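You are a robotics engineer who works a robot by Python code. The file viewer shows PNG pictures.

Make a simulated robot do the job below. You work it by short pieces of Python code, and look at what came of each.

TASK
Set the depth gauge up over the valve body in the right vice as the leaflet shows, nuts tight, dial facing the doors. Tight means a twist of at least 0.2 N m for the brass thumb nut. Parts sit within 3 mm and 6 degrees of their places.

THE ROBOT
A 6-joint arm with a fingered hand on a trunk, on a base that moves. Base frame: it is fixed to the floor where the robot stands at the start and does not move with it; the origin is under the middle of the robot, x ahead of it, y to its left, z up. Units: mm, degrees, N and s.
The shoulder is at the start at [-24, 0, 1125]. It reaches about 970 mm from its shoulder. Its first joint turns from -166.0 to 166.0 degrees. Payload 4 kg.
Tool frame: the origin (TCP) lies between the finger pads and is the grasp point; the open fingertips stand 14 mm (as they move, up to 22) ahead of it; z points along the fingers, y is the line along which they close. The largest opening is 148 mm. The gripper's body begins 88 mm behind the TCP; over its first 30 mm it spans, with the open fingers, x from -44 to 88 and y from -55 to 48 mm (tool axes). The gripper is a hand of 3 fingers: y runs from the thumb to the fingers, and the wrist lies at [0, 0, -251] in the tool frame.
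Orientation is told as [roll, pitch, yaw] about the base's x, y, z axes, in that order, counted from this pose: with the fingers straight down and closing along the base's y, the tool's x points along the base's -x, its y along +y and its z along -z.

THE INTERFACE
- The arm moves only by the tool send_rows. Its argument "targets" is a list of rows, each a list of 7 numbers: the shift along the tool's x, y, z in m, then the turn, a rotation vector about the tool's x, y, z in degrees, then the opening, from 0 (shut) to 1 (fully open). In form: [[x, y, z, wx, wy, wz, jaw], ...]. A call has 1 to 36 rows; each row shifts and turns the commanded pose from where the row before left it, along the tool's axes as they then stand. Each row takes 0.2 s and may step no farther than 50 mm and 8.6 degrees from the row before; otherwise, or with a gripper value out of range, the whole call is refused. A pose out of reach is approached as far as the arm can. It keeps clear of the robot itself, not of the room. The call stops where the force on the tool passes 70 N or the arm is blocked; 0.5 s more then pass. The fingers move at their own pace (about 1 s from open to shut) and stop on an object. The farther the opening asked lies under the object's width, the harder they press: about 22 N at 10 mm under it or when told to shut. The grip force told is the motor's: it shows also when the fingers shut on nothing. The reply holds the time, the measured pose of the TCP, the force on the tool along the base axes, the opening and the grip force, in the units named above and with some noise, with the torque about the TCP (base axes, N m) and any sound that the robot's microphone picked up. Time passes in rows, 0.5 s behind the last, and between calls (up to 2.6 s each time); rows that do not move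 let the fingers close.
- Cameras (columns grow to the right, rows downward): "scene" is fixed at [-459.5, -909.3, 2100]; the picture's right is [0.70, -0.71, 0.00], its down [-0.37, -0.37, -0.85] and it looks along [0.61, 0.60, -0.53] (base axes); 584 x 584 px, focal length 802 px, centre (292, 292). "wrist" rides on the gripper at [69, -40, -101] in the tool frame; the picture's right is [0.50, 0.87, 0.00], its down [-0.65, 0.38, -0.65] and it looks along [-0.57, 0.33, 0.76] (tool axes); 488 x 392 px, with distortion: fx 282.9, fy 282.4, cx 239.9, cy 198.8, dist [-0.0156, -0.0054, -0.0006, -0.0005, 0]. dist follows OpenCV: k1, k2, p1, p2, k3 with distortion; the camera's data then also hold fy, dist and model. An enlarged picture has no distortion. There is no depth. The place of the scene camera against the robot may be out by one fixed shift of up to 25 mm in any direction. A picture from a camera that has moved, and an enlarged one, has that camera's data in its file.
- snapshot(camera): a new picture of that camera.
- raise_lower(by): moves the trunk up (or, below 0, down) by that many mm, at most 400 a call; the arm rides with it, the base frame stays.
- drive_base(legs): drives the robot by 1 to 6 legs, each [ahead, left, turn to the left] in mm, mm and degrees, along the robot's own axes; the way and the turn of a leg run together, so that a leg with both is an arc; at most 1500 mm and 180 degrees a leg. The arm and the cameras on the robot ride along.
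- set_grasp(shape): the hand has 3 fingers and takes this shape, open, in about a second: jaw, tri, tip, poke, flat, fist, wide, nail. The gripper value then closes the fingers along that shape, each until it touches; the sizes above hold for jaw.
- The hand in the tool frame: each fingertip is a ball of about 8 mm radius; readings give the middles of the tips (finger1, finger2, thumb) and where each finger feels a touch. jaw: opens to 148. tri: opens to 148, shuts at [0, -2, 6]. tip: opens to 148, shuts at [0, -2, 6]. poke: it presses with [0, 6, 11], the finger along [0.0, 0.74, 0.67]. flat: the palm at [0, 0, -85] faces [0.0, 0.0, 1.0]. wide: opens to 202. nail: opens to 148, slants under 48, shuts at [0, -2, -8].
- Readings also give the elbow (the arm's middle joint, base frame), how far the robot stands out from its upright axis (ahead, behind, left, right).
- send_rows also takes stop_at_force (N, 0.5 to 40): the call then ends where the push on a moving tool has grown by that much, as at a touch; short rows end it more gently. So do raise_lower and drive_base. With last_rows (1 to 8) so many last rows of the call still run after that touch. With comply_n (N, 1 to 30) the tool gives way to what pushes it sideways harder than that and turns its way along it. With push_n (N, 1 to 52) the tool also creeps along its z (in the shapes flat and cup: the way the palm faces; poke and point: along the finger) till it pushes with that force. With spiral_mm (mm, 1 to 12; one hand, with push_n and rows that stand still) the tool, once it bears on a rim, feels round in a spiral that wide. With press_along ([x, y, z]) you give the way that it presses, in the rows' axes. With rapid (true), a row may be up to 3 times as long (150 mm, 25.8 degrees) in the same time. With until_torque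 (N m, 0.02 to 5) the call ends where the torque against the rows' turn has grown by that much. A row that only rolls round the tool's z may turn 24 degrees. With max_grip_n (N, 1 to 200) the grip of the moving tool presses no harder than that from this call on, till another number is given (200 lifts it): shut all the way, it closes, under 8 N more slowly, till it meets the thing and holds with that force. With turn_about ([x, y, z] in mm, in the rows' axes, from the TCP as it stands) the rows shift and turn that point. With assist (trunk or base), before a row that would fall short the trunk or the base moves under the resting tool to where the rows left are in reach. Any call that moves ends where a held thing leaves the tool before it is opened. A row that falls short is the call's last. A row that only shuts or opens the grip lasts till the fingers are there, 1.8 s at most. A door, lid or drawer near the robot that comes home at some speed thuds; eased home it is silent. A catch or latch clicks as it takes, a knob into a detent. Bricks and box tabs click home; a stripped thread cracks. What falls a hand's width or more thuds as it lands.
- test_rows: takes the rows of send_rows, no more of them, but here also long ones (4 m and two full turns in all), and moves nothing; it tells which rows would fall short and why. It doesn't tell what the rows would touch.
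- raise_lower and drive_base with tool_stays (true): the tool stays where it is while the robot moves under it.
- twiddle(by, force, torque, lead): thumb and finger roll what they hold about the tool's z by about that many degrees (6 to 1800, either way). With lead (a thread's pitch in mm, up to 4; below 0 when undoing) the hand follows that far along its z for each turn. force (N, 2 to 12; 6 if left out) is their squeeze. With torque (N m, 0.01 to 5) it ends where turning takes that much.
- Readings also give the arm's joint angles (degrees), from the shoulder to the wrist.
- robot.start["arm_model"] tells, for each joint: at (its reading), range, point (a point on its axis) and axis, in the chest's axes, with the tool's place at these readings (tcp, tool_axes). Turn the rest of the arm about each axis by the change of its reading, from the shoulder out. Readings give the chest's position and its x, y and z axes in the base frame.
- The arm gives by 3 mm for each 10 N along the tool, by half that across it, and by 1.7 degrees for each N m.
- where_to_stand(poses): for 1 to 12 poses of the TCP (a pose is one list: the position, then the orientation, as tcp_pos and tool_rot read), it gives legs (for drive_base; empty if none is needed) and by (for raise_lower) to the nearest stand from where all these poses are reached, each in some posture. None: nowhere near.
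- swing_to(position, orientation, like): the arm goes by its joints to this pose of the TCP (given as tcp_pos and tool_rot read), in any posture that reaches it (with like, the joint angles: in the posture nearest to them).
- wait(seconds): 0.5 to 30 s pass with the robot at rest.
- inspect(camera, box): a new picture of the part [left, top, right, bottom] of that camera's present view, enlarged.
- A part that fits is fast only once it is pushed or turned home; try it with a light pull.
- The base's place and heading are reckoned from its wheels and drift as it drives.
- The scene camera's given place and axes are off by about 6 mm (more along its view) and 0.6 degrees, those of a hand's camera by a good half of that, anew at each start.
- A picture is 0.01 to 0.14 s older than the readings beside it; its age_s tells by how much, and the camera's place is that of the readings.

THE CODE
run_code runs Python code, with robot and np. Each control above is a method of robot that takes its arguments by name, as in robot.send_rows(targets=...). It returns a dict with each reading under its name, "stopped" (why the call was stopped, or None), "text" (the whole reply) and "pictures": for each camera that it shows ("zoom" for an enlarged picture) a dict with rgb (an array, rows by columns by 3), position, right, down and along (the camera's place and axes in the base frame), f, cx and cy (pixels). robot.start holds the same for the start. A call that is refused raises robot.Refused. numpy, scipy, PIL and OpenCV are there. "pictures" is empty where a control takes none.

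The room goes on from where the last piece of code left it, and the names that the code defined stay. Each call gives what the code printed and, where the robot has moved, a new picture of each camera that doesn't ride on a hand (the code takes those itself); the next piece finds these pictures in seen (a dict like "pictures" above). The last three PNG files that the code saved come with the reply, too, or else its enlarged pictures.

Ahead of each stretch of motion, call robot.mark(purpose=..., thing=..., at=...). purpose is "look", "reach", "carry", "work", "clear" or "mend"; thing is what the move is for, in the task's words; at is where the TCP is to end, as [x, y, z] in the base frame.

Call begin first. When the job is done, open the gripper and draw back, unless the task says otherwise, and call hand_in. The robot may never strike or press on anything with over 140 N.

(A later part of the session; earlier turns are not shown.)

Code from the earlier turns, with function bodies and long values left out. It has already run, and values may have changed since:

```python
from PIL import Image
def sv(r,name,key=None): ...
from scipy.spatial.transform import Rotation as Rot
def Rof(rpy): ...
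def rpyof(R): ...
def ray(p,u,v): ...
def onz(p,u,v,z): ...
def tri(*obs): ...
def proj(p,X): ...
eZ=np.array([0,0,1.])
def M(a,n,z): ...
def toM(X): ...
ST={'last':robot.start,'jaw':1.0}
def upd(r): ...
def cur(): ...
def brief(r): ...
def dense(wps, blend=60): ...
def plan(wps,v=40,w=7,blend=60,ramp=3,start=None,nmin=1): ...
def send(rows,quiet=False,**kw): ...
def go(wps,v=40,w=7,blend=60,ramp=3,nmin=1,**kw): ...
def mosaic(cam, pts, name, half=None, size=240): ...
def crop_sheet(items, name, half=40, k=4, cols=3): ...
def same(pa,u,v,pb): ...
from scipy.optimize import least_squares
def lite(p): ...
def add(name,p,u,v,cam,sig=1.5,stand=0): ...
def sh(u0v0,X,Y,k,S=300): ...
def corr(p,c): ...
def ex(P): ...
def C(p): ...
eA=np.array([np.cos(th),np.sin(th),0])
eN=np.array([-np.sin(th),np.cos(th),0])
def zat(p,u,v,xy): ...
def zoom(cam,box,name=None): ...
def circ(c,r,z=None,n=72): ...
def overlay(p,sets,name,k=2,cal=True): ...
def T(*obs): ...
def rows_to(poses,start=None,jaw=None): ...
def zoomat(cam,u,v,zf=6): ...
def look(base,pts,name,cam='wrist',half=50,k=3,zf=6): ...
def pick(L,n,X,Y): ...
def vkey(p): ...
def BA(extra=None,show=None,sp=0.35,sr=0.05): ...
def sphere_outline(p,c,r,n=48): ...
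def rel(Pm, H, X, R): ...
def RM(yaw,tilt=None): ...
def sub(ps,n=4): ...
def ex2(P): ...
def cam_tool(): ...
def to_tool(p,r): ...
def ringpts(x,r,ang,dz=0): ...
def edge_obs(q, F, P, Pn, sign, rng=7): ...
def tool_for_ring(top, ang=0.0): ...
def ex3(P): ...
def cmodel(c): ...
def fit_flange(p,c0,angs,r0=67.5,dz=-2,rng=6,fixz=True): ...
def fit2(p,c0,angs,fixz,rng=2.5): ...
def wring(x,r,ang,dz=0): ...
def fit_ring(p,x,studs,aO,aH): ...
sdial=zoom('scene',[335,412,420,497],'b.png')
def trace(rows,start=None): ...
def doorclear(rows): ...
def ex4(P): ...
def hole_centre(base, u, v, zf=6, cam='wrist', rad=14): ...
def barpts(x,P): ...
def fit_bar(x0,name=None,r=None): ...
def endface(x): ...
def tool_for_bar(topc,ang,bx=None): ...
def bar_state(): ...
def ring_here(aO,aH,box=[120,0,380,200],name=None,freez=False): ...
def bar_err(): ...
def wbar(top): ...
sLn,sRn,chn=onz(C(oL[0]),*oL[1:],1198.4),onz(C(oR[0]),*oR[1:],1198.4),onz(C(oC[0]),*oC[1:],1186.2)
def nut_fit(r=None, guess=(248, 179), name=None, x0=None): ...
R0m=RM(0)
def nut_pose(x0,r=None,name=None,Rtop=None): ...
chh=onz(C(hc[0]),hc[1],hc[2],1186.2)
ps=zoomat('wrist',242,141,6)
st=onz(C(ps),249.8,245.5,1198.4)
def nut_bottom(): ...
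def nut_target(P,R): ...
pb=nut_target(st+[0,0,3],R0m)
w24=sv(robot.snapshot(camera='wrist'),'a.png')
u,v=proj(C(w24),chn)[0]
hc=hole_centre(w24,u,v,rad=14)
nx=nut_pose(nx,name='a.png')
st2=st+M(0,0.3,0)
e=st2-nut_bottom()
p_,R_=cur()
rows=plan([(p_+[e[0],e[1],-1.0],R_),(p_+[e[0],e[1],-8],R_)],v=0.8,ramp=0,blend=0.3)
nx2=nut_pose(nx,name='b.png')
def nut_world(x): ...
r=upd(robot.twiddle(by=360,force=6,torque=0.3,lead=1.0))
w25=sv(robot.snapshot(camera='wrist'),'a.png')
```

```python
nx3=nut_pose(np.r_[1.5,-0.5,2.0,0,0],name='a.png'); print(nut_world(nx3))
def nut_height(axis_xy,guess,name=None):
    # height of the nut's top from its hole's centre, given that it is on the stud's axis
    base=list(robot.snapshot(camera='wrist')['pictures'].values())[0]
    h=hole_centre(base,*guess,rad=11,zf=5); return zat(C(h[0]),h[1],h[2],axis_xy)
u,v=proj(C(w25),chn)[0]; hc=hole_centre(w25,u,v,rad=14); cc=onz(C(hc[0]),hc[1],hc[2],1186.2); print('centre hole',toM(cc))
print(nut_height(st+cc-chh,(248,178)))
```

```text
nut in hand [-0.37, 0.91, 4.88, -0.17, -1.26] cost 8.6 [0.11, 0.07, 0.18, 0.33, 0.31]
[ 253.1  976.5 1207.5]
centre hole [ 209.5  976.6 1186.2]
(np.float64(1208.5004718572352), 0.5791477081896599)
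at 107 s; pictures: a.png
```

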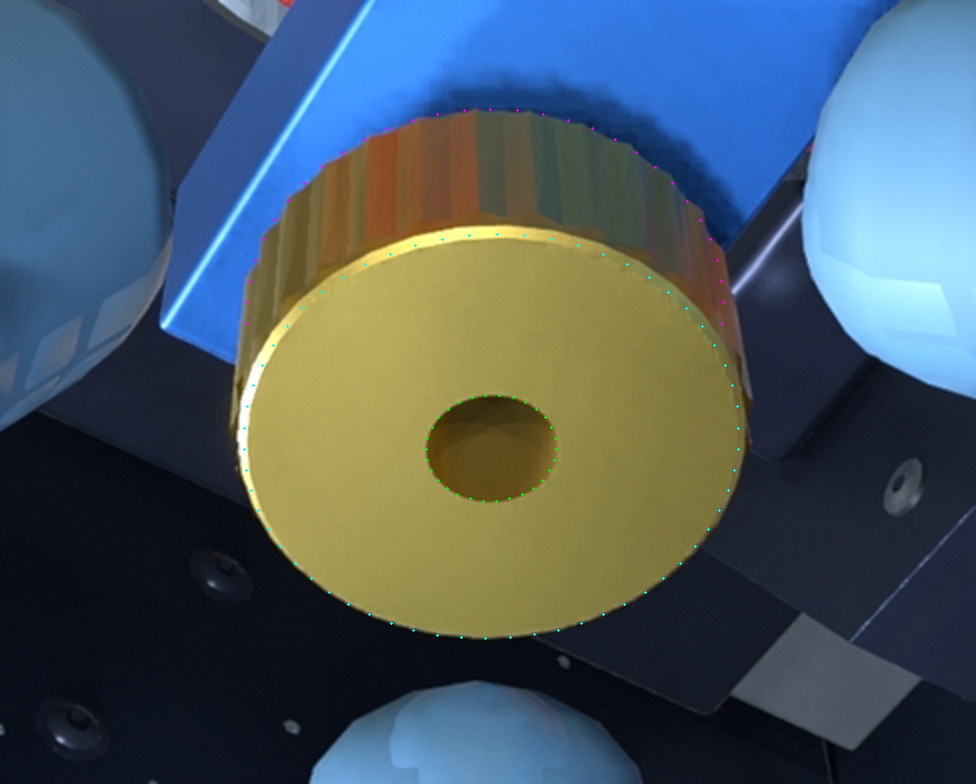

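```python
p_,R_=cur()
r=go([(p_+[0,0,-4.5],R_)],v=3,ramp=0,max_grip_n=200)
r=upd(robot.twiddle(by=360,force=6,torque=0.3,lead=2.0)); brief(r); print(r['text'].split('chest axes')[1])
w26=sv(robot.snapshot(camera='wrist'),'b.png')
nx4=nut_pose(np.r_[0,0,1.0,0,0],name='a.png'); print(nut_world(nx4))
u,v=proj(C(w26),chn)[0]; hc=hole_centre(w26,u,v,rad=14); cc=onz(C(hc[0]),hc[1],hc[2],1186.2); print('centre hole',toM(cc))
print(nut_height(st+cc-chh,proj(to_tool(w26,r),nx4[:3])[0]))
```

```text
stopped: None | clock=107.5 tcp_pos=[632.8, 784.9, 1207.7] tool_rot=[-0.1, 0.4, -24.5] force=[0.5, 0.6, 1.0] ft_torque=[-0.03, 0.0, 0.0] width=23.0 gripper_force=21.9 joint angles=[-32.6, 38.2, 0.0, 48.9, -1.7, 89.9, -9.7]
stopped: None | clock=134.7 tcp_pos=[633.3, 784.0, 1206.6] tool_rot=[-0.1, 0.5, -24.4] force=[-0.1, -0.5, 0.0] ft_torque=[-0.02, 0.01, 0.02] width=32.9 gripper_force=0.1 joint angles=[-32.6, 38.1, 0.0, 49.3, -1.7, 89.4, -9.8]
: [[0.9166, 0.3938, -0.0686], [-0.3947, 0.9188, 0.0], [0.063, 0.0271, 0.9976]]
fingers rolled: 360.0
strokes: 4
nut in hand [-0.48, 0.36, 1.97, -0.19, -1.25] cost 7.6 [0.11, 0.07, 0.17, 0.32, 0.3]
[ 253.3  975.9 1204.6]
centre hole [ 209.3  975.5 1186.2]
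(np.float64(1206.4754728279968), 0.35008259442265016)
at 135 s; pictures: scene, b.png, a.png
```

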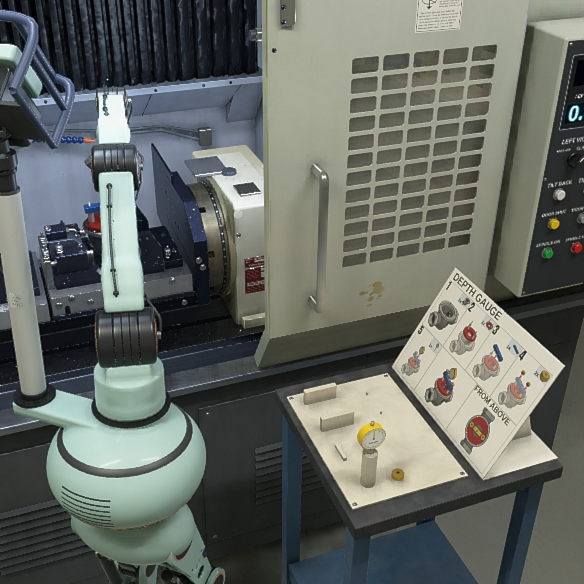

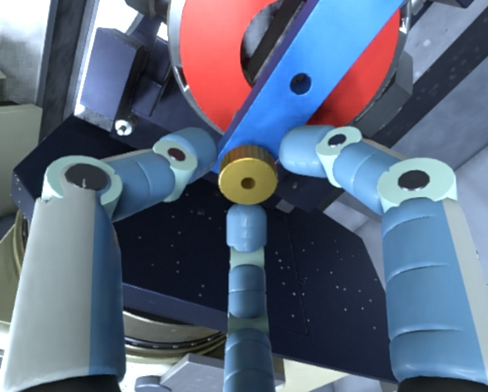

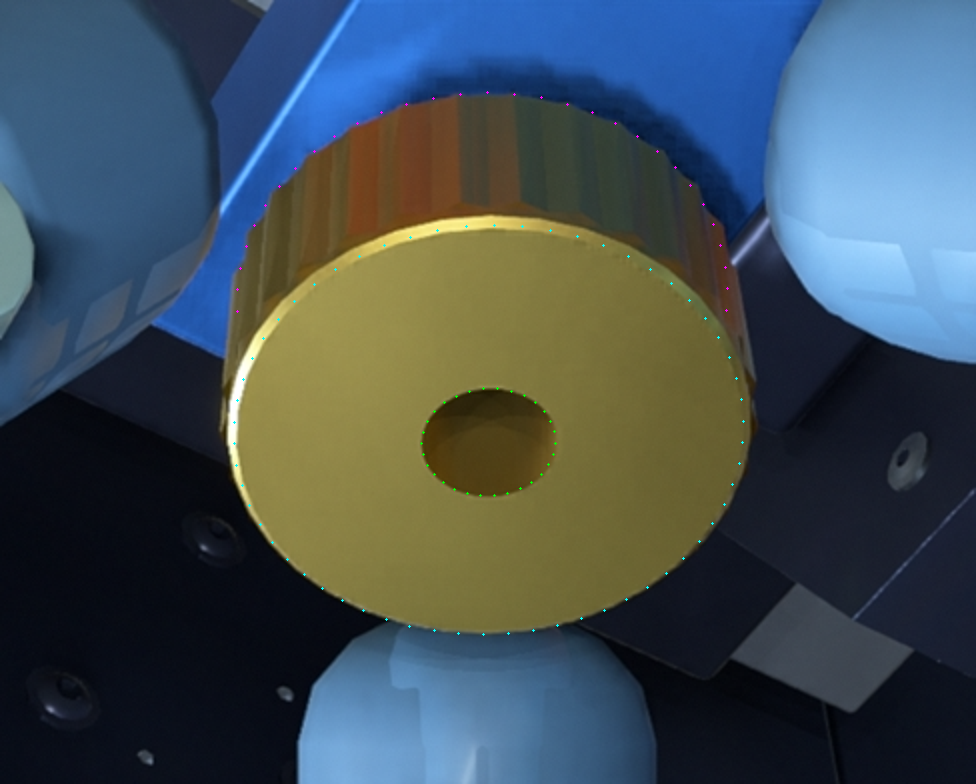

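```python
r=upd(robot.twiddle(by=1080,force=8,torque=0.32,lead=2.0)); ST['jaw']=r['width']/148; brief(r); print(r['text'].split('chest axes')[1]); print(r['text'][:300])
w27=sv(robot.snapshot(camera='wrist'),'b.png')
nx5=nut_pose(np.r_[0,0,1.0,0,0],name='a.png'); print(nut_world(nx5))
u,v=proj(C(w27),chn)[0]; hc=hole_centre(w27,u,v,rad=14); cc=onz(C(hc[0]),hc[1],hc[2],1186.2); print('centre hole',toM(cc))
print(nut_height(st+cc-chh,proj(to_tool(w27,r),nx5[:3])[0]))
```

```text
stopped: the twist at the wrist rose to the torque asked for | clock=220.7 tcp_pos=[632.3, 785.3, 1200.2] tool_rot=[0.0, 0.7, -175.2] force=[0.3, 0.2, 0.5] ft_torque=[-0.02, 0.02, -0.02] width=28.0 gripper_force=0.0 joint angles=[-33.1, 37.4, 0.0, 51.8, -2.8, 87.1, 141.6]
: [[0.9166, 0.3938, -0.0686], [-0.3947, 0.9188, 0.0], [0.063, 0.0271, 0.9976]]
fingers rolled: 1052.0
strokes: 10
stopped: the twist at the wrist rose to the torque asked for
clock: 220.7
tcp_pos: [632.3, 785.3, 1200.2]
tool_rot: [0.0, 0.7, -175.2]
force: [0.3, 0.2, 0.5]
mean force: [0.63, -0.63, 0.18]
ft_torque: [-0.02, 0.02, -0.02]
width: 28.0
gripper_force: 0.0
shape: tip
fingertips: [[19.3, 9.3, 6.3], [-16.2, 12.7, 5.0], [-0.1, -20.1, 4.3]]
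joint angles: [-33.1, 37.4
nut in hand [-0.56, 0.39, 1.98, -1.41, -15.32] cost 131.3 [0.21, 0.12, 0.3, 0.75, 0.65]
[ 251.1  975.8 1198.2]
centre hole [ 209.7  977.3 1186.2]
(np.float64(1205.7686708554827), 1.535634234651661)
at 221 s; pictures: scene, b.png, a.png
```

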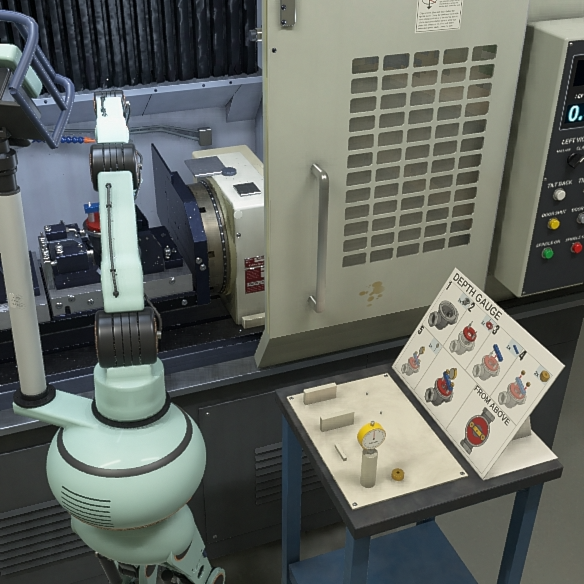

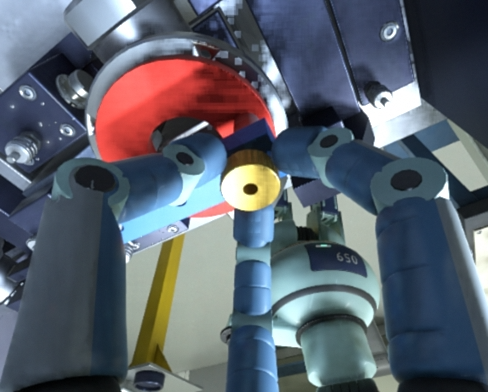

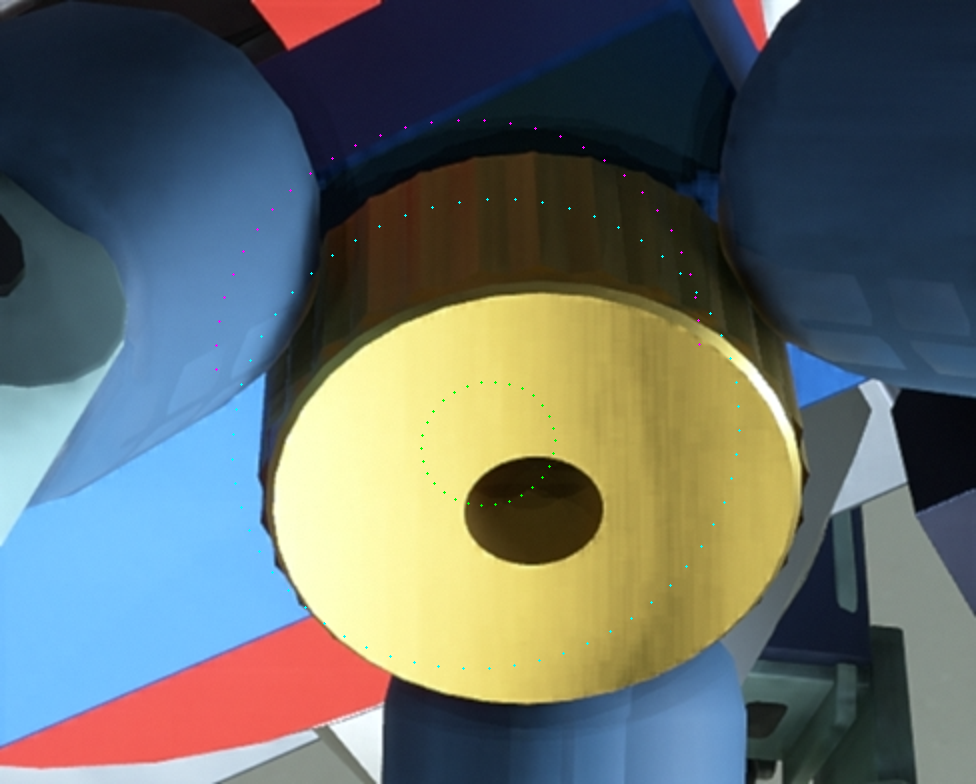

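```python
q=to_tool(w27,ST['last']); 
for z in (-2,-4):
    g0=onz(q,251,189,z); nx5=nut_pose(np.r_[g0,0,0],name='a.png'); print(nut_world(nx5))
print(ST['last']['text'])
```

```text
nut in hand [-0.48, 2.88, -1.89, -0.74, -0.14] cost 31.0 [0.13, 0.09, 0.21, 0.4, 0.47]
[ 252.4  973.6 1202.1]
nut in hand [-0.44, 2.85, -1.94, -0.69, -0.16] cost 31.2 [0.14, 0.09, 0.21, 0.4, 0.47]
[ 252.4  973.6 1202.1]
clock: 220.7
tcp_pos: [632.3, 785.3, 1200.2]
tool_rot: [0.0, 0.7, -175.2]
force: [0.3, 0.2, 0.5]
mean force: [0.63, -0.63, 0.18]
ft_torque: [-0.02, 0.02, -0.02]
width: 28.0
gripper_force: 0.0
shape: tip
fingertips: [[19.3, 9.3, 6.3], [-16.2, 12.7, 5.0], [-0.1, -20.1, 4.3]]
joint angles: [-33.1, 37.4, 0.0, 51.8, -2.8, 87.1, 141.6]
elbow: [437.0, 496.1, 1426.1]
trunk travel left (down, up): [-316.0, 1.0]
robot x, y, heading: [280.8, 277.5, 23.2]
stands out: [627.0, 260.0, 392.0, 260.0]
chest position: [248.3, 263.6, 1170.8]
chest axes: [[0.9166, 0.3938, -0.0686], [-0.3947, 0.9188, 0.0], [0.063, 0.0271, 0.9976]]
fingers rolled: 1052.0
strokes: 10
stopped: the twist at the wrist rose to the torque asked for
at 221 s; pictures: a.png
```

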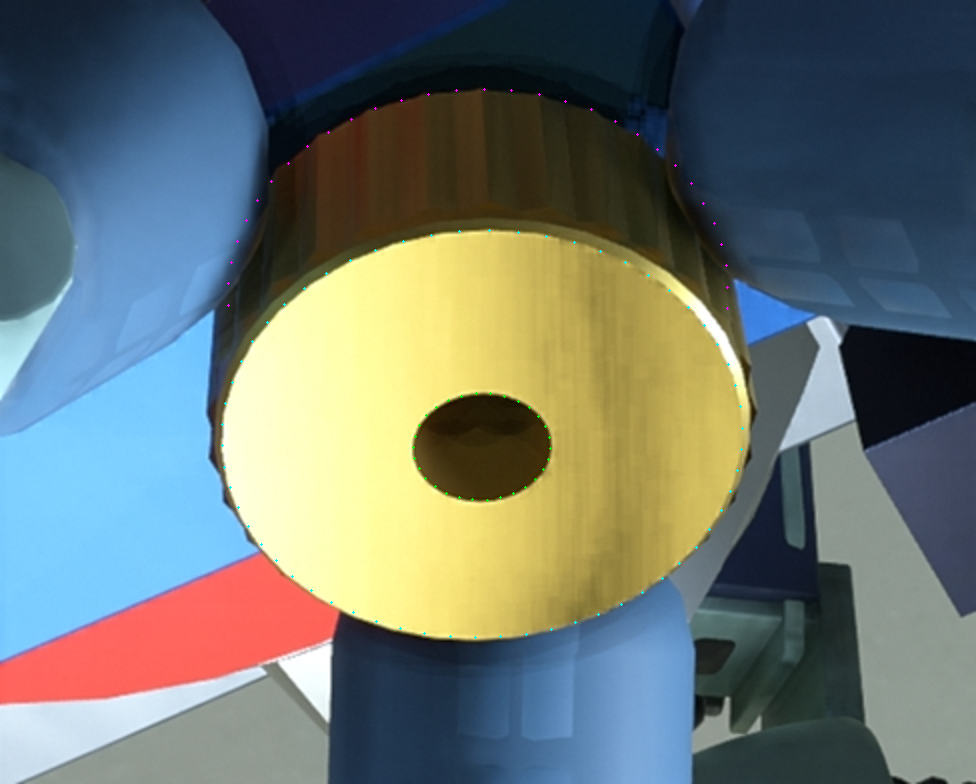

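```python
def roll_rows(deg,jaw,step=22,ramp=2):
    n=1
    while True:
        k=np.arange(n)+.5; sp=np.minimum(1,np.minimum(k,n-k)/ramp) if ramp else np.ones(n)
        if sp.sum()*step>=abs(deg): break
        n+=1
    return [[0,0,0,0,0,float(a),jaw] for a in sp/sp.sum()*deg]
p_,R_=cur()
rows=[[0.0003,0.0015,-0.0015,0,0,0,0.28],[0,0,-0.002,0,0,0,0.28]]+roll_rows(-150,0.28)
r=send(rows); print(toM(r['tcp_pos']),r['fingertips'])
w28=sv(robot.snapshot(camera='wrist'),'b.png')
nx6=nut_pose(np.r_[onz(to_tool(w28,r),248,182,1.0),0,0],name='a.png'); print(nut_world(nx6))
```

```text
stopped: None | clock=223.4 tcp_pos=[631.6, 783.7, 1204.2] tool_rot=[0.1, -0.7, -25.0] force=[-0.6, 0.2, -0.3] ft_torque=[0.01, 0.0, -0.04] width=41.7 gripper_force=0.0 joint angles=[-33.0, 37.2, 0.0, 51.6, -2.7, 87.7, -8.9]
[ 251.4  974.6 1204.2] [[25.0, 13.8, 5.3], [-24.0, 14.8, 5.1], [-0.4, -28.5, 5.8]]
nut in hand [-1.53, -1.51, 4.03, -16.77, -14.24] cost 164.0 [0.18, 0.12, 0.26, 0.8, 0.58]
[ 253.   973.1 1200.2]
at 223 s; pictures: scene, b.png, a.png
```

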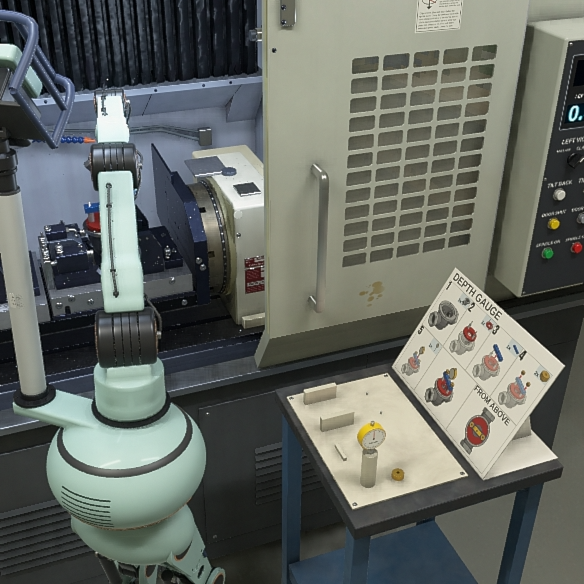

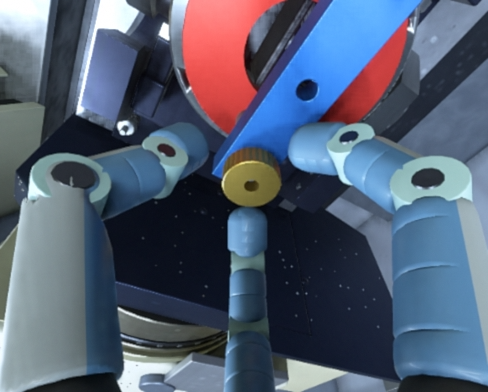

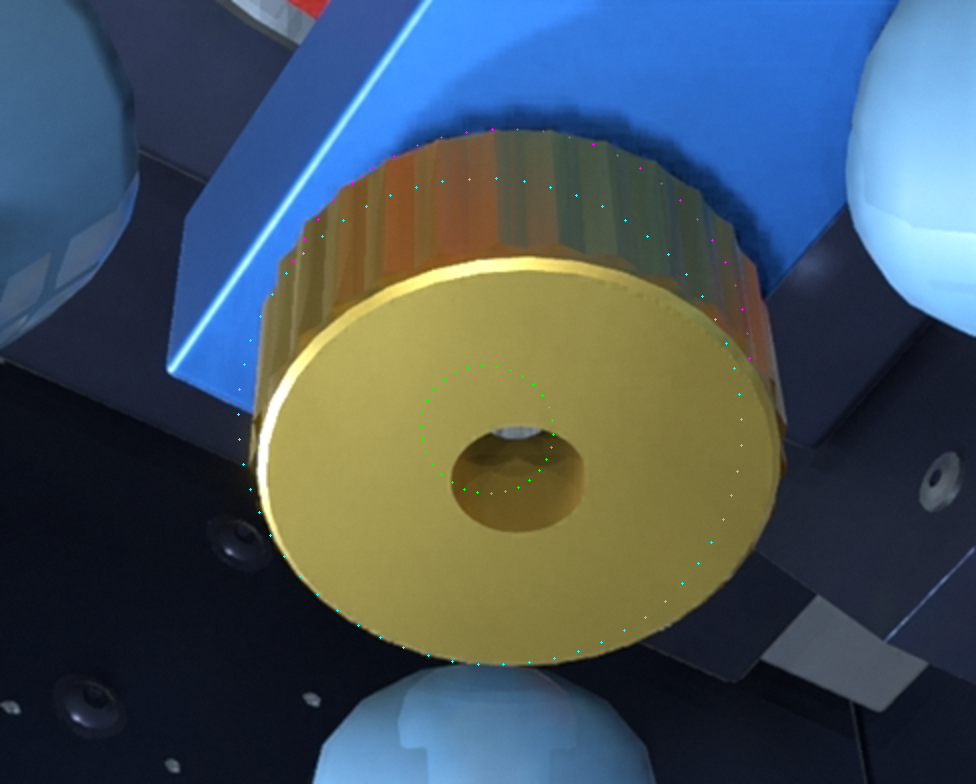

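```python
nx6=nut_pose(np.r_[onz(to_tool(w28,r),250.6,185.6,1.0),0,0],name='a.png'); print(nut_world(nx6))
bias=np.array([-0.75,1.03,1.5])
p_,R_=cur(); cn=p_+R_@(nx6[:3]-bias); print('nut',toM(cn))
Rv=RM(-0.6)
rows=plan([([cn[0],cn[1],1204.0],Rv,0.22)],v=3,w=2,ramp=0)+[[0,0,0,0,0,0,0.05]]*2
r=send(rows); print(toM(r['tcp_pos']),r['fingertips'],r.get('touch'))
r=send(roll_rows(40,0.05,step=4,ramp=0),until_torque=0.3); print(r['fingertips'])
```

```text
nut in hand [-2.06, 0.57, 1.78, 0.08, 0.3] cost 28.6 [0.11, 0.08, 0.17, 0.33, 0.38]
[ 253.5  975.2 1202.4]
nut [ 252.7  974.1 1203.9]
stopped: None | clock=224.9 tcp_pos=[634.4, 781.9, 1202.5] tool_rot=[0.3, -0.2, -24.9] force=[0.7, 0.3, 0.0] ft_torque=[0.0, 0.01, 0.05] width=19.0 gripper_force=14.8 joint angles=[-32.7, 37.2, 0.0, 51.6, -2.2, 87.5, -9.2]
[ 254.7  974.1 1202.5] [[16.6, 10.4, 6.4], [-15.2, 9.1, 6.6], [-0.2, -17.0, 5.5]] [[13.5, 7.0, 5.6], [-10.2, 7.0, 5.7], [0.8, -12.4, 5.9]]
stopped: stopped in row 10: the torque grew by the amount asked; the commanded pose is now the measured one | clock=228.1 tcp_pos=[629.8, 784.3, 1202.0] tool_rot=[0.2, 0.1, -58.6] force=[-2.5, 1.9, 0.9] ft_torque=[-0.02, -0.02, 0.39] width=18.9 gripper_force=22.2 joint angles=[-32.9, 37.3, 0.0, 51.5, -2.1, 87.7, 24.7]
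[[15.9, 5.5, 5.2], [-15.3, 10.8, 5.6], [-0.8, -15.7, 6.0]]
at 228 s; pictures: scene, a.png
```

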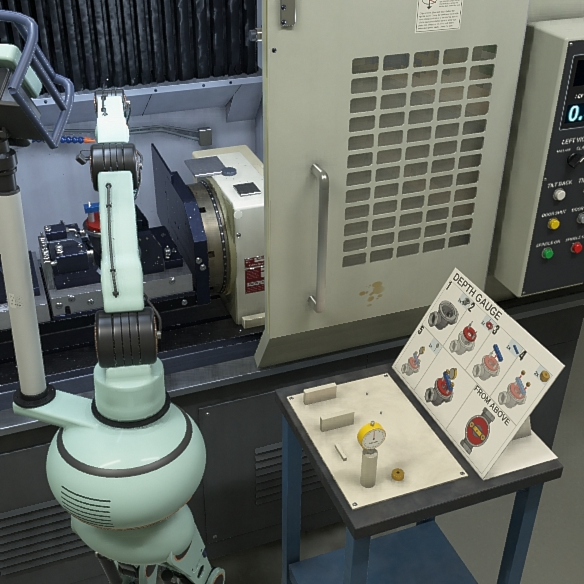

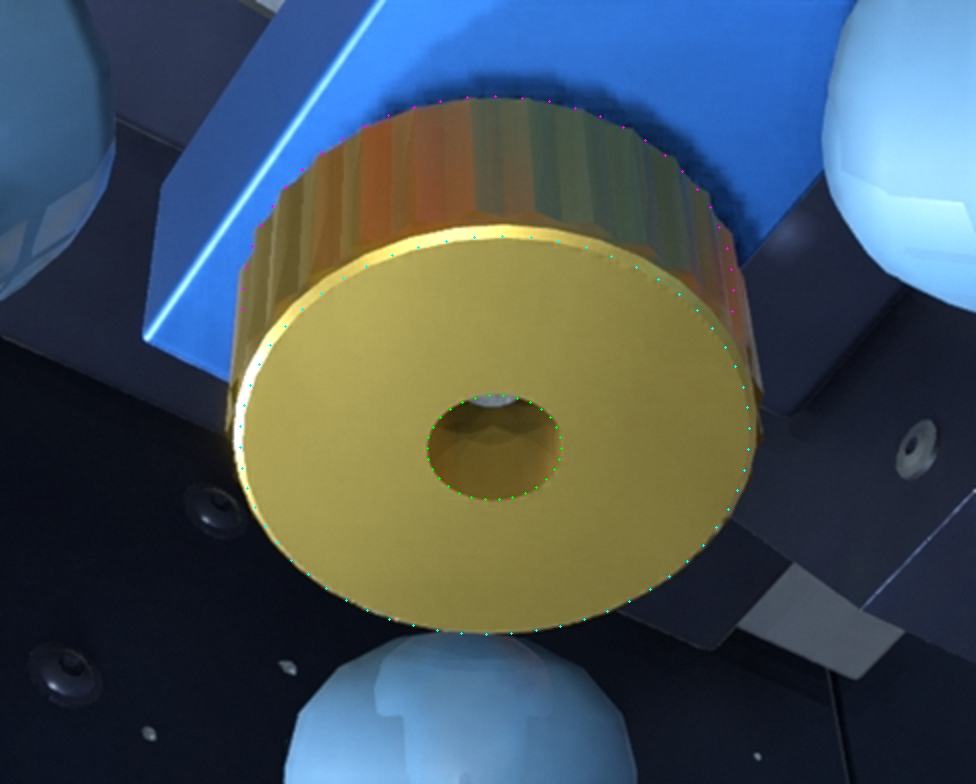

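```python
print(ST['last']['text'])
w29=sv(robot.snapshot(camera='wrist'),'b.png')
zz=zoomat('wrist',247,175,3.5); Image.fromarray(zz['rgb']).resize((976,784),Image.BICUBIC).save('a.png')
```

```text
clock: 228.1
tcp_pos: [629.8, 784.3, 1202.0]
tool_rot: [0.2, 0.1, -58.6]
force: [-2.5, 1.9, 0.9]
ft_torque: [-0.02, -0.02, 0.39]
width: 18.9
gripper_force: 22.2
shape: tip
fingertips: [[15.9, 5.5, 5.2], [-15.3, 10.8, 5.6], [-0.8, -15.7, 6.0]]
touch: [[10.8, 5.2, 4.4], [-13.3, 8.1, 5.9], [-0.9, -11.5, 6.1]]
joint angles: [-32.9, 37.3, 0.0, 51.5, -2.1, 87.7, 24.7]
elbow: [434.7, 496.8, 1427.8]
joints allow a turn about the tool's z of: [140.0, -190.0]
trunk travel left (down, up): [-316.0, 1.0]
robot x, y, heading: [280.8, 277.6, 23.3]
stands out: [574.0, 260.0, 416.0, 260.0]
chest position: [248.0, 264.1, 1170.8]
chest axes: [[0.9166, 0.3938, -0.0684], [-0.3948, 0.9188, -0.0005], [0.0627, 0.0274, 0.9977]]
stopped in row 10: the torque grew by the amount asked; the commanded pose is now the measured one
at 228 s; pictures: b.png, a.png
```

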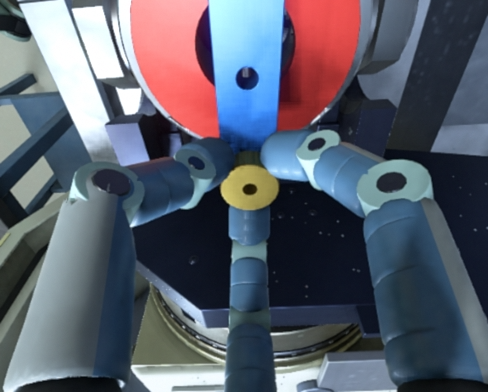

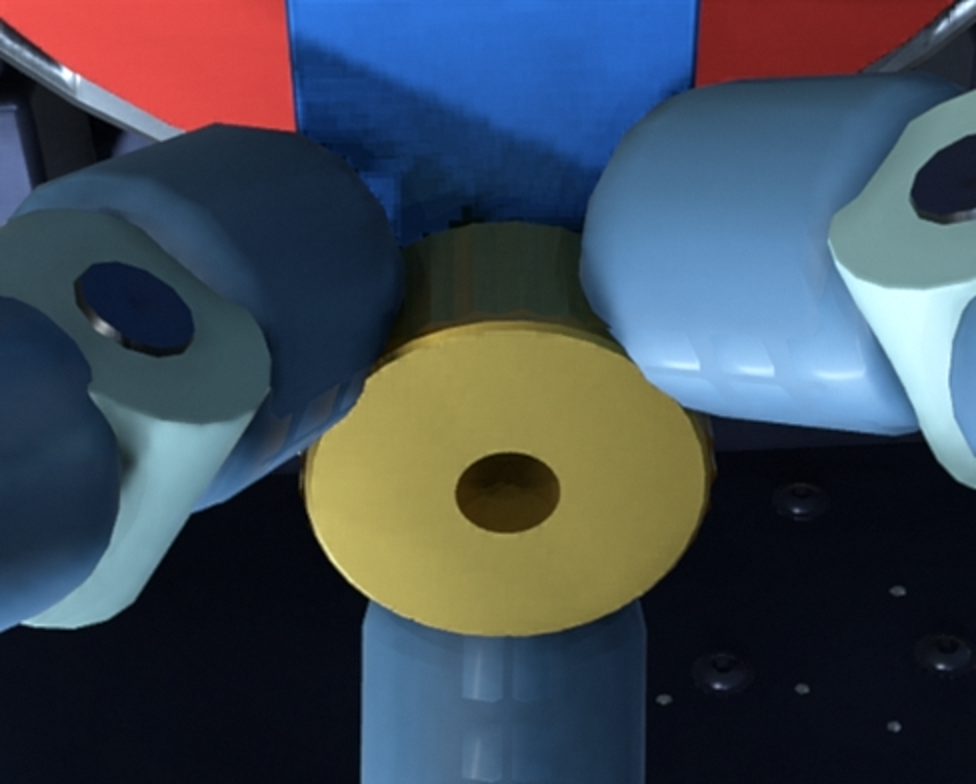

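```python
camT=to_tool(w29,ST['last'])
def on_x(u,v,x):
    o,d=ray(camT,u,v); return o+d*(x-o[0])/d[0]
for nm,rt,kn,dj in [('w2',82,(20,170),(35,96)),('w3',75.2,(3,173),(50,102)),('w4',63.6,(5,171),(83,115)),('w11',40.6,(42,171),(138,139)),('w21',32.5,(62,174),(157,146)),('w25',26.7,(77,174),(171,152))]:
    print(nm,rt,on_x(*kn,11),on_x(*dj,10))
# dial model from the scene enlargement
q=C(sdial)
hb=onz(q,226,487,888.9); print('holder',toM(hb))
facepts=np.array([(270,115),(300,116),(330,130),(349,160),(345,190),(330,215),(300,241),(265,256),(235,258),(205,248),(188,220),(190,190),(205,160),(235,130)],float)
backpts=np.array([(153,170),(157,145),(172,118),(195,95),(222,80)],float)
def dialpts(x,ang,side,rad=None):
    n=np.cos(np.radians(x[1]))*eA+np.sin(np.radians(x[1]))*eN; t=np.cross(eZ,n); a_=np.radians(ang); rad=x[2] if rad is None else rad
    return np.array([x[4],x[5],x[0]])+side*n*x[3]/2+rad*(np.outer(np.cos(a_),t)+np.outer(np.sin(a_),eZ))
A=np.arange(0,360,.5)
def dres(x):
    F=proj(q,dialpts(x,A,1));B=proj(q,dialpts(x,A,-1))
    return np.r_[[np.linalg.norm(F-p,axis=1).min() for p in facepts],[np.linalg.norm(B-p,axis=1).min() for p in backpts],(x[4:6]-hb[:2])/.3]
s=least_squares(dres,[1019,-90,28,22,hb[0],hb[1]],diff_step=1e-4); dx=s.x; print(np.round(dx,1),s.cost)
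overlay(sdial,[dialpts(dx,A[::8],1),dialpts(dx,A[::8],-1)],'a.png')
print('holder top',zat(q,241,278,hb),'cap top',zat(q,258,68,hb),'collar bottom',zat(q,242,277,hb))
```

```text
w2 82 [ 11.  -66.2 -50.1] [ 10.  -77.9 -20.6]
w3 75.2 [ 11.  -68.2 -52.5] [ 10.  -74.  -20.3]
w4 63.6 [ 11.  -68.2 -51.8] [ 10.  -65.1 -19.4]
w11 40.6 [ 11.  -62.8 -48. ] [ 10.  -48.2 -18.9]
w21 32.5 [ 11.  -59.1 -46.6] [ 10.  -42.  -18.1]
w25 26.7 [ 11.  -56.4 -44.8] [ 10.  -37.1 -17.9]
holder [559.   67.6 888.9]
[1018.5  -92.6   26.3   21.5  537.1 -169.4] 41.018950460382776
holder top (np.float64(973.999197751466), 0.5846773417744425) cap top (np.float64(1055.1640085036945), 0.5896415402014826) collar bottom (np.float64(974.4329577073886), 0.31456497849181797)
at 228 s; pictures: a.png
```

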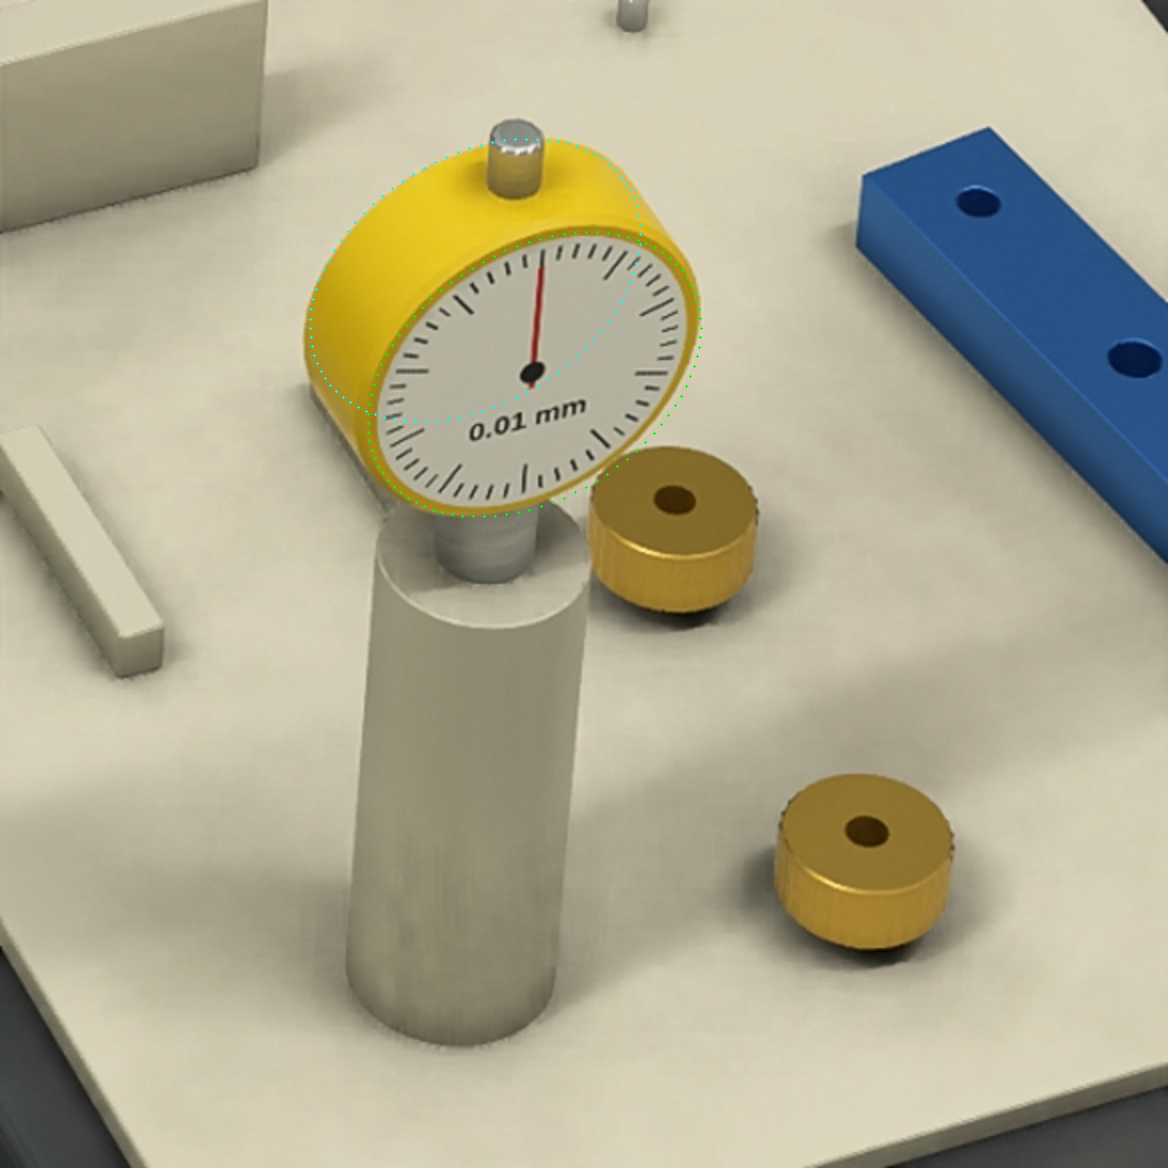

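```python
p_,R_=cur()
robot.mark(purpose='clear',thing='first brass thumb nut',at=[float(v) for v in p_+[0,0,35]])
rows=[[0,0,0,0,0,0,0.2],[0,0,-0.001,0,0,0,0.32]]; ST['jaw']=0.32
nB0=M(622.3,57.7,904.9); rk=np.cos(np.radians(40))*eA+np.sin(np.radians(40))*eN
Rk=RM(-170); gB=nB0+21*rk; gB[2]=905.8; preB=gB+M(14,2,56)
rows+=plan([(p_+[0,0,36],R_,0.34)],v=18,ramp=1,start=(p_+[0,0,1],R_))
r=send(rows,quiet=True); brief(r)
robot.mark(purpose='reach',thing='second brass thumb nut',at=[float(v) for v in preB])
wps=[(M(255,770,1238),RM(-55),0.4),(M(365,480,1195),RM(-105),0.49),(M(590,215,1125),RM(-160),0.49),(preB+M(12,14,75),Rk,0.49),(preB,Rk,0.49)]
rows=plan(wps,v=45,w=8,blend=[130,130,80,35])
print(len(rows),robot.test_rows(targets=rows)['text'].split('\n')[0],doorclear(rows))
def handpts(rt):
    kn=np.interp(rt,[15,26.7,32.5,40.6,63.6,82],[50,56.4,59.1,62.8,68.2,68]); out=[]
    for a_ in (30,150,270):
        e=np.array([np.cos(np.radians(a_)),np.sin(np.radians(a_)),0]); J=[e*33+[0,0,-88],e*kn+[0,0,-47],e*(rt+9)+[0,0,-18],e*rt+[0,0,4]]
        for A_,B_ in zip(J[:-1],J[1:]):
            for t in np.linspace(0,1,6): out.append(np.r_[A_+(B_-A_)*t,12])
    for z in np.arange(-95,-250,-10.):
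        rr=48 if z>-140 else 42
        for a_ in np.radians(np.arange(0,360,12)): out.append([(rr-5)*np.cos(a_),(rr-5)*np.sin(a_),z,5])
    for t in np.linspace(0.4,1.1,6): out.append([69*t,-40*t,-108,18])
    return np.array(out)
def dial_dist(P):
    m=np.array([toM(p) for p in P]); 
    dr=np.hypot(m[:,0]-559,m[:,2]-1019)-26.5; dn=np.abs(m[:,1]-67.6)-11.5; d1=np.hypot(np.maximum(dr,0),np.maximum(dn,0))
    rr=np.hypot(m[:,0]-559,m[:,1]-67.6); d2=np.hypot(np.maximum(rr-16,0),np.maximum(m[:,2]-974,0)); d3=np.hypot(np.maximum(rr-8,0),np.maximum(m[:,2]-1056,0))
    return np.minimum(np.minimum(d1,d2),d3)
def dialclear(rows,start=None):
    out=[]
    for (p,R),q in zip(trace(rows,start),rows):
        Hn=handpts(q[6]*74+8); out.append((dial_dist(Hn[:,:3]@R.T+p)-Hn[:,3]).min())
    return np.round(out).astype(int)
print(dialclear(rows))
rows2=plan([(gB+[0,0,22],Rk,0.49),(gB,Rk,0.49)],v=6,ramp=0,blend=8,start=(preB,Rk)); print(dialclear(rows2,(preB,Rk)))
```

```text
stopped: None | clock=230.4 tcp_pos=[632.6, 782.2, 1238.2] tool_rot=[0.2, 0.1, -59.4] force=[-0.2, 0.6, 0.6] ft_torque=[-0.04, -0.01, -0.02] width=48.6 gripper_force=0.1 joint angles=[-32.9, 38.5, 0.0, 43.3, -2.1, 94.6, 25.4]
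28 every row is in reach 153
[920 901 869 825 780 733 686 639 592 547 502 458 415 373 331 292 254 216
 180 144 109  74  45  27  27  19  18  18]
[18 17 16 13  9  6  5  5  5  5]
at 230 s; pictures: scene
```

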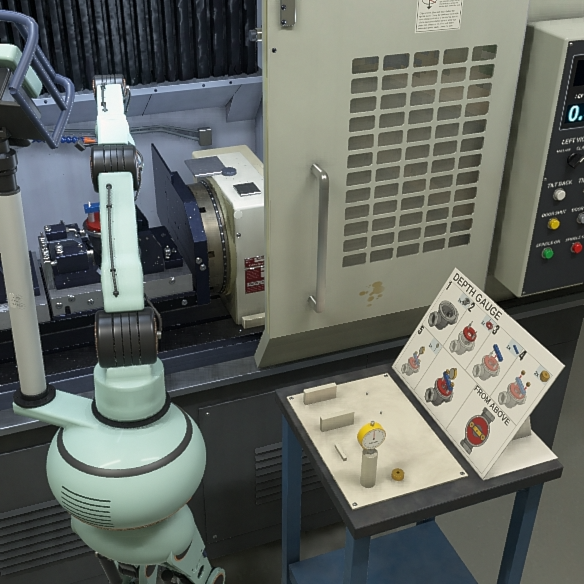

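```python
r=send(rows); print(toM(r['tcp_pos'])-toM(preB),r['fingertips'])
w30=sv(robot.snapshot(camera='wrist'),'a.png')
print(proj(C(w30),[nB0,M(559,67.6,974)]))
sv_=zoom('scene',[80,180,140,240],'b.png')
sd3=zoom('scene',[340,380,450,490],'c.png')
```

```text
stopped: None | clock=236.3 tcp_pos=[622.5, -202.7, 960.7] tool_rot=[-0.1, -0.3, 165.4] force=[0.0, 0.4, -0.3] ft_torque=[0.04, -0.01, -0.02] width=70.1 gripper_force=0.0 joint angles=[77.6, 45.7, 0.0, 82.2, 4.7, 51.6, 47.3]
[-1.8 -0.6 -1.1] [[37.2, 22.3, 6.1], [-35.9, 21.5, 5.8], [-0.1, -44.1, 5.8]]
[[236.4 167.1]
 [153.5 293.2]]
at 236 s; pictures: scene, a.png, b.png, c.png
```

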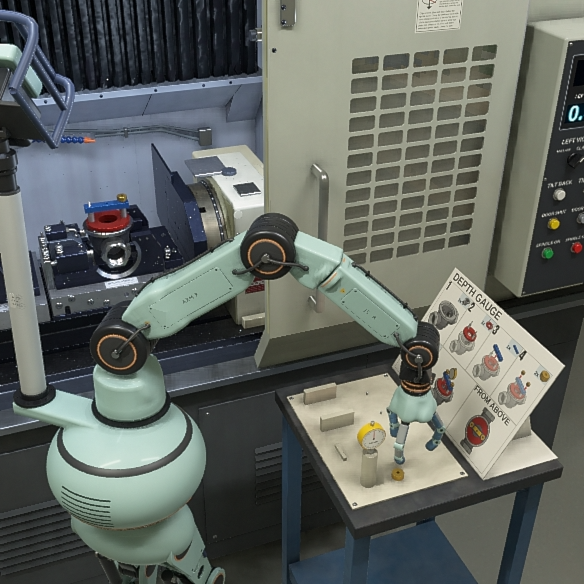

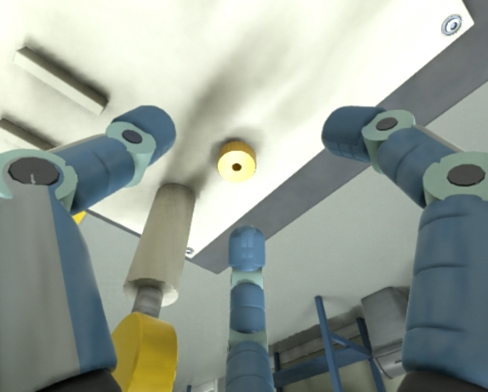

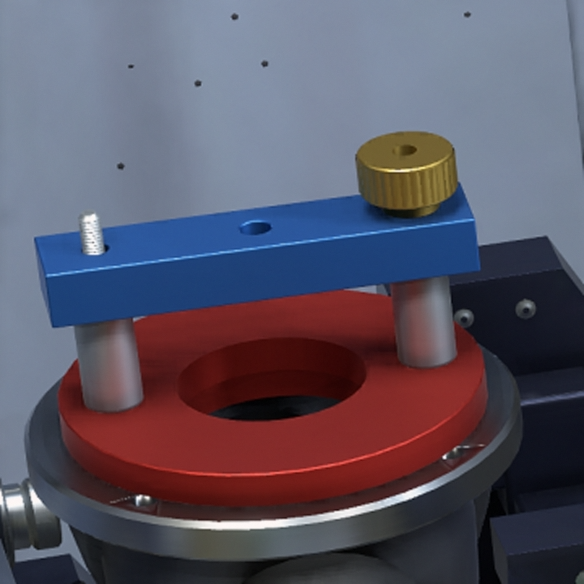

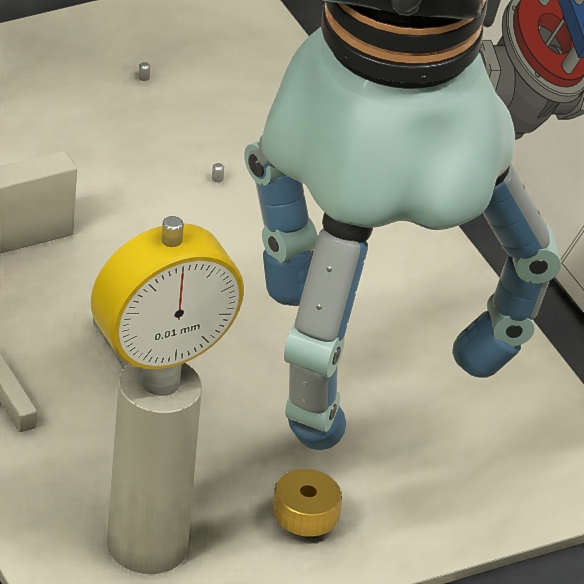

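```python
sv2=zoom('scene',[108,188,136,216],'a.png'); sv3=zoom('scene',[79,192,107,220],'b.png')
q=C(sv_); cL=M(166.0,975.4,0); cR=M(251.9,974,0); cC=(cL+cR)/2
print('stud tip',zat(q,90,215,cL),'left hole',zat(q,93,247,cL),'centre hole',zat(q,255,228,cC),'nut top',zat(q,405,150,cR),'ring top',zat(q,272,379,cC))
q=C(sd3); print('nut B top',zat(q,308,491,nB0))
hB=hole_centre(w30,236,167,rad=6); nB=onz(C(hB[0]),hB[1],hB[2],904.9); print('nut B',toM(nB))
wd=zoom('wrist',[70,170,270,392])
overlay(wd,[dialpts(dx,A[::6],1),dialpts(dx,A[::6],-1),circ(hb,16,974),circ(hb,16,888.9),circ(hb,7.5,974,n=30)],'c.png',k=2)
```

```text
stud tip (np.float64(1198.4746846265193), 0.510047715864579) left hole (np.float64(1188.9837700167704), 0.17099010863861883) centre hole (np.float64(1187.9221348332003), 0.7395503470023065) nut top (np.float64(1204.739727931914), 0.4002674038683264) ring top (np.float64(1142.1559019843696), 0.3494691224537095)
nut B top (np.float64(905.8444934957356), 0.7802454618915544)
nut B [622.4  57.6 904.9]
at 236 s; pictures: a.png, b.png, c.png
```

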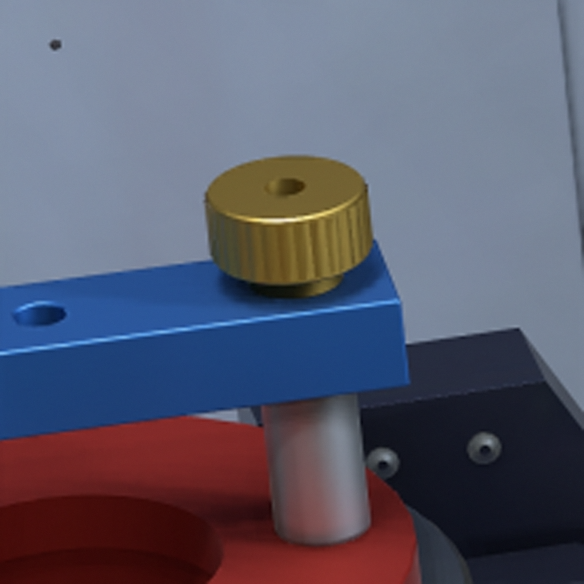

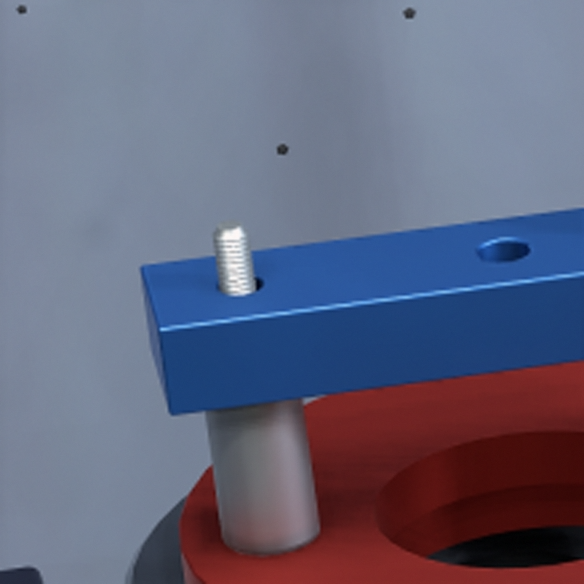

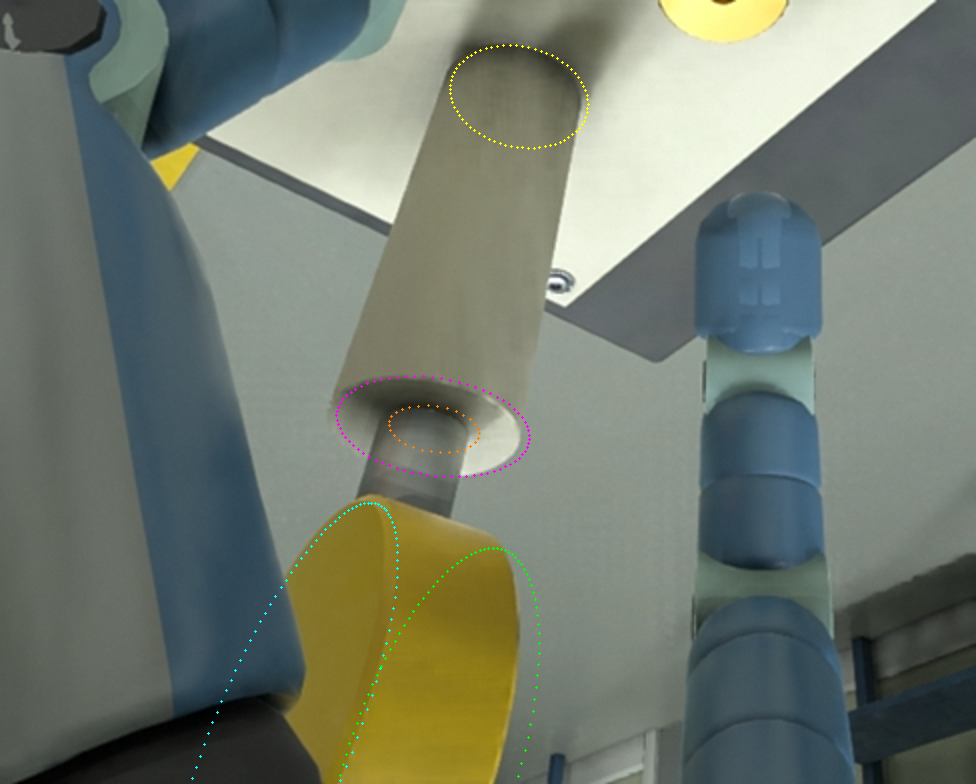

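```python
gB=nB+23*rk; gB[2]=906.3
rows=plan([(gB+[0,0,24],Rk,0.535),(gB,Rk,0.535)],v=5,ramp=0,blend=8); print(dialclear(rows))
robot.mark(purpose='reach',thing='second brass thumb nut',at=[float(v) for v in gB])
r=send(rows,stop_at_force=3); print(toM(r['tcp_pos'])-toM(gB),r['fingertips'],r.get('touch'))
w31=sv(robot.snapshot(camera='wrist'),'a.png')
sd4=zoom('scene',[340,390,450,500],'b.png')
```

```text
[17 16 15 15 12  9  8  7  7  7  7  7]
stopped: None | clock=239.1 tcp_pos=[611.9, -196.7, 907.1] tool_rot=[0.1, 0.2, 165.5] force=[0.3, 0.0, 0.0] ft_torque=[-0.02, -0.01, 0.0] width=78.2 gripper_force=0.2 joint angles=[77.7, 49.3, 0.0, 85.7, 5.4, 44.1, 46.2]
[-1.5  1.2  0.8] [[40.7, 22.9, 5.4], [-41.3, 22.7, 5.7], [0.2, -47.1, 5.9]] None
at 239 s; pictures: scene, a.png, b.png
```

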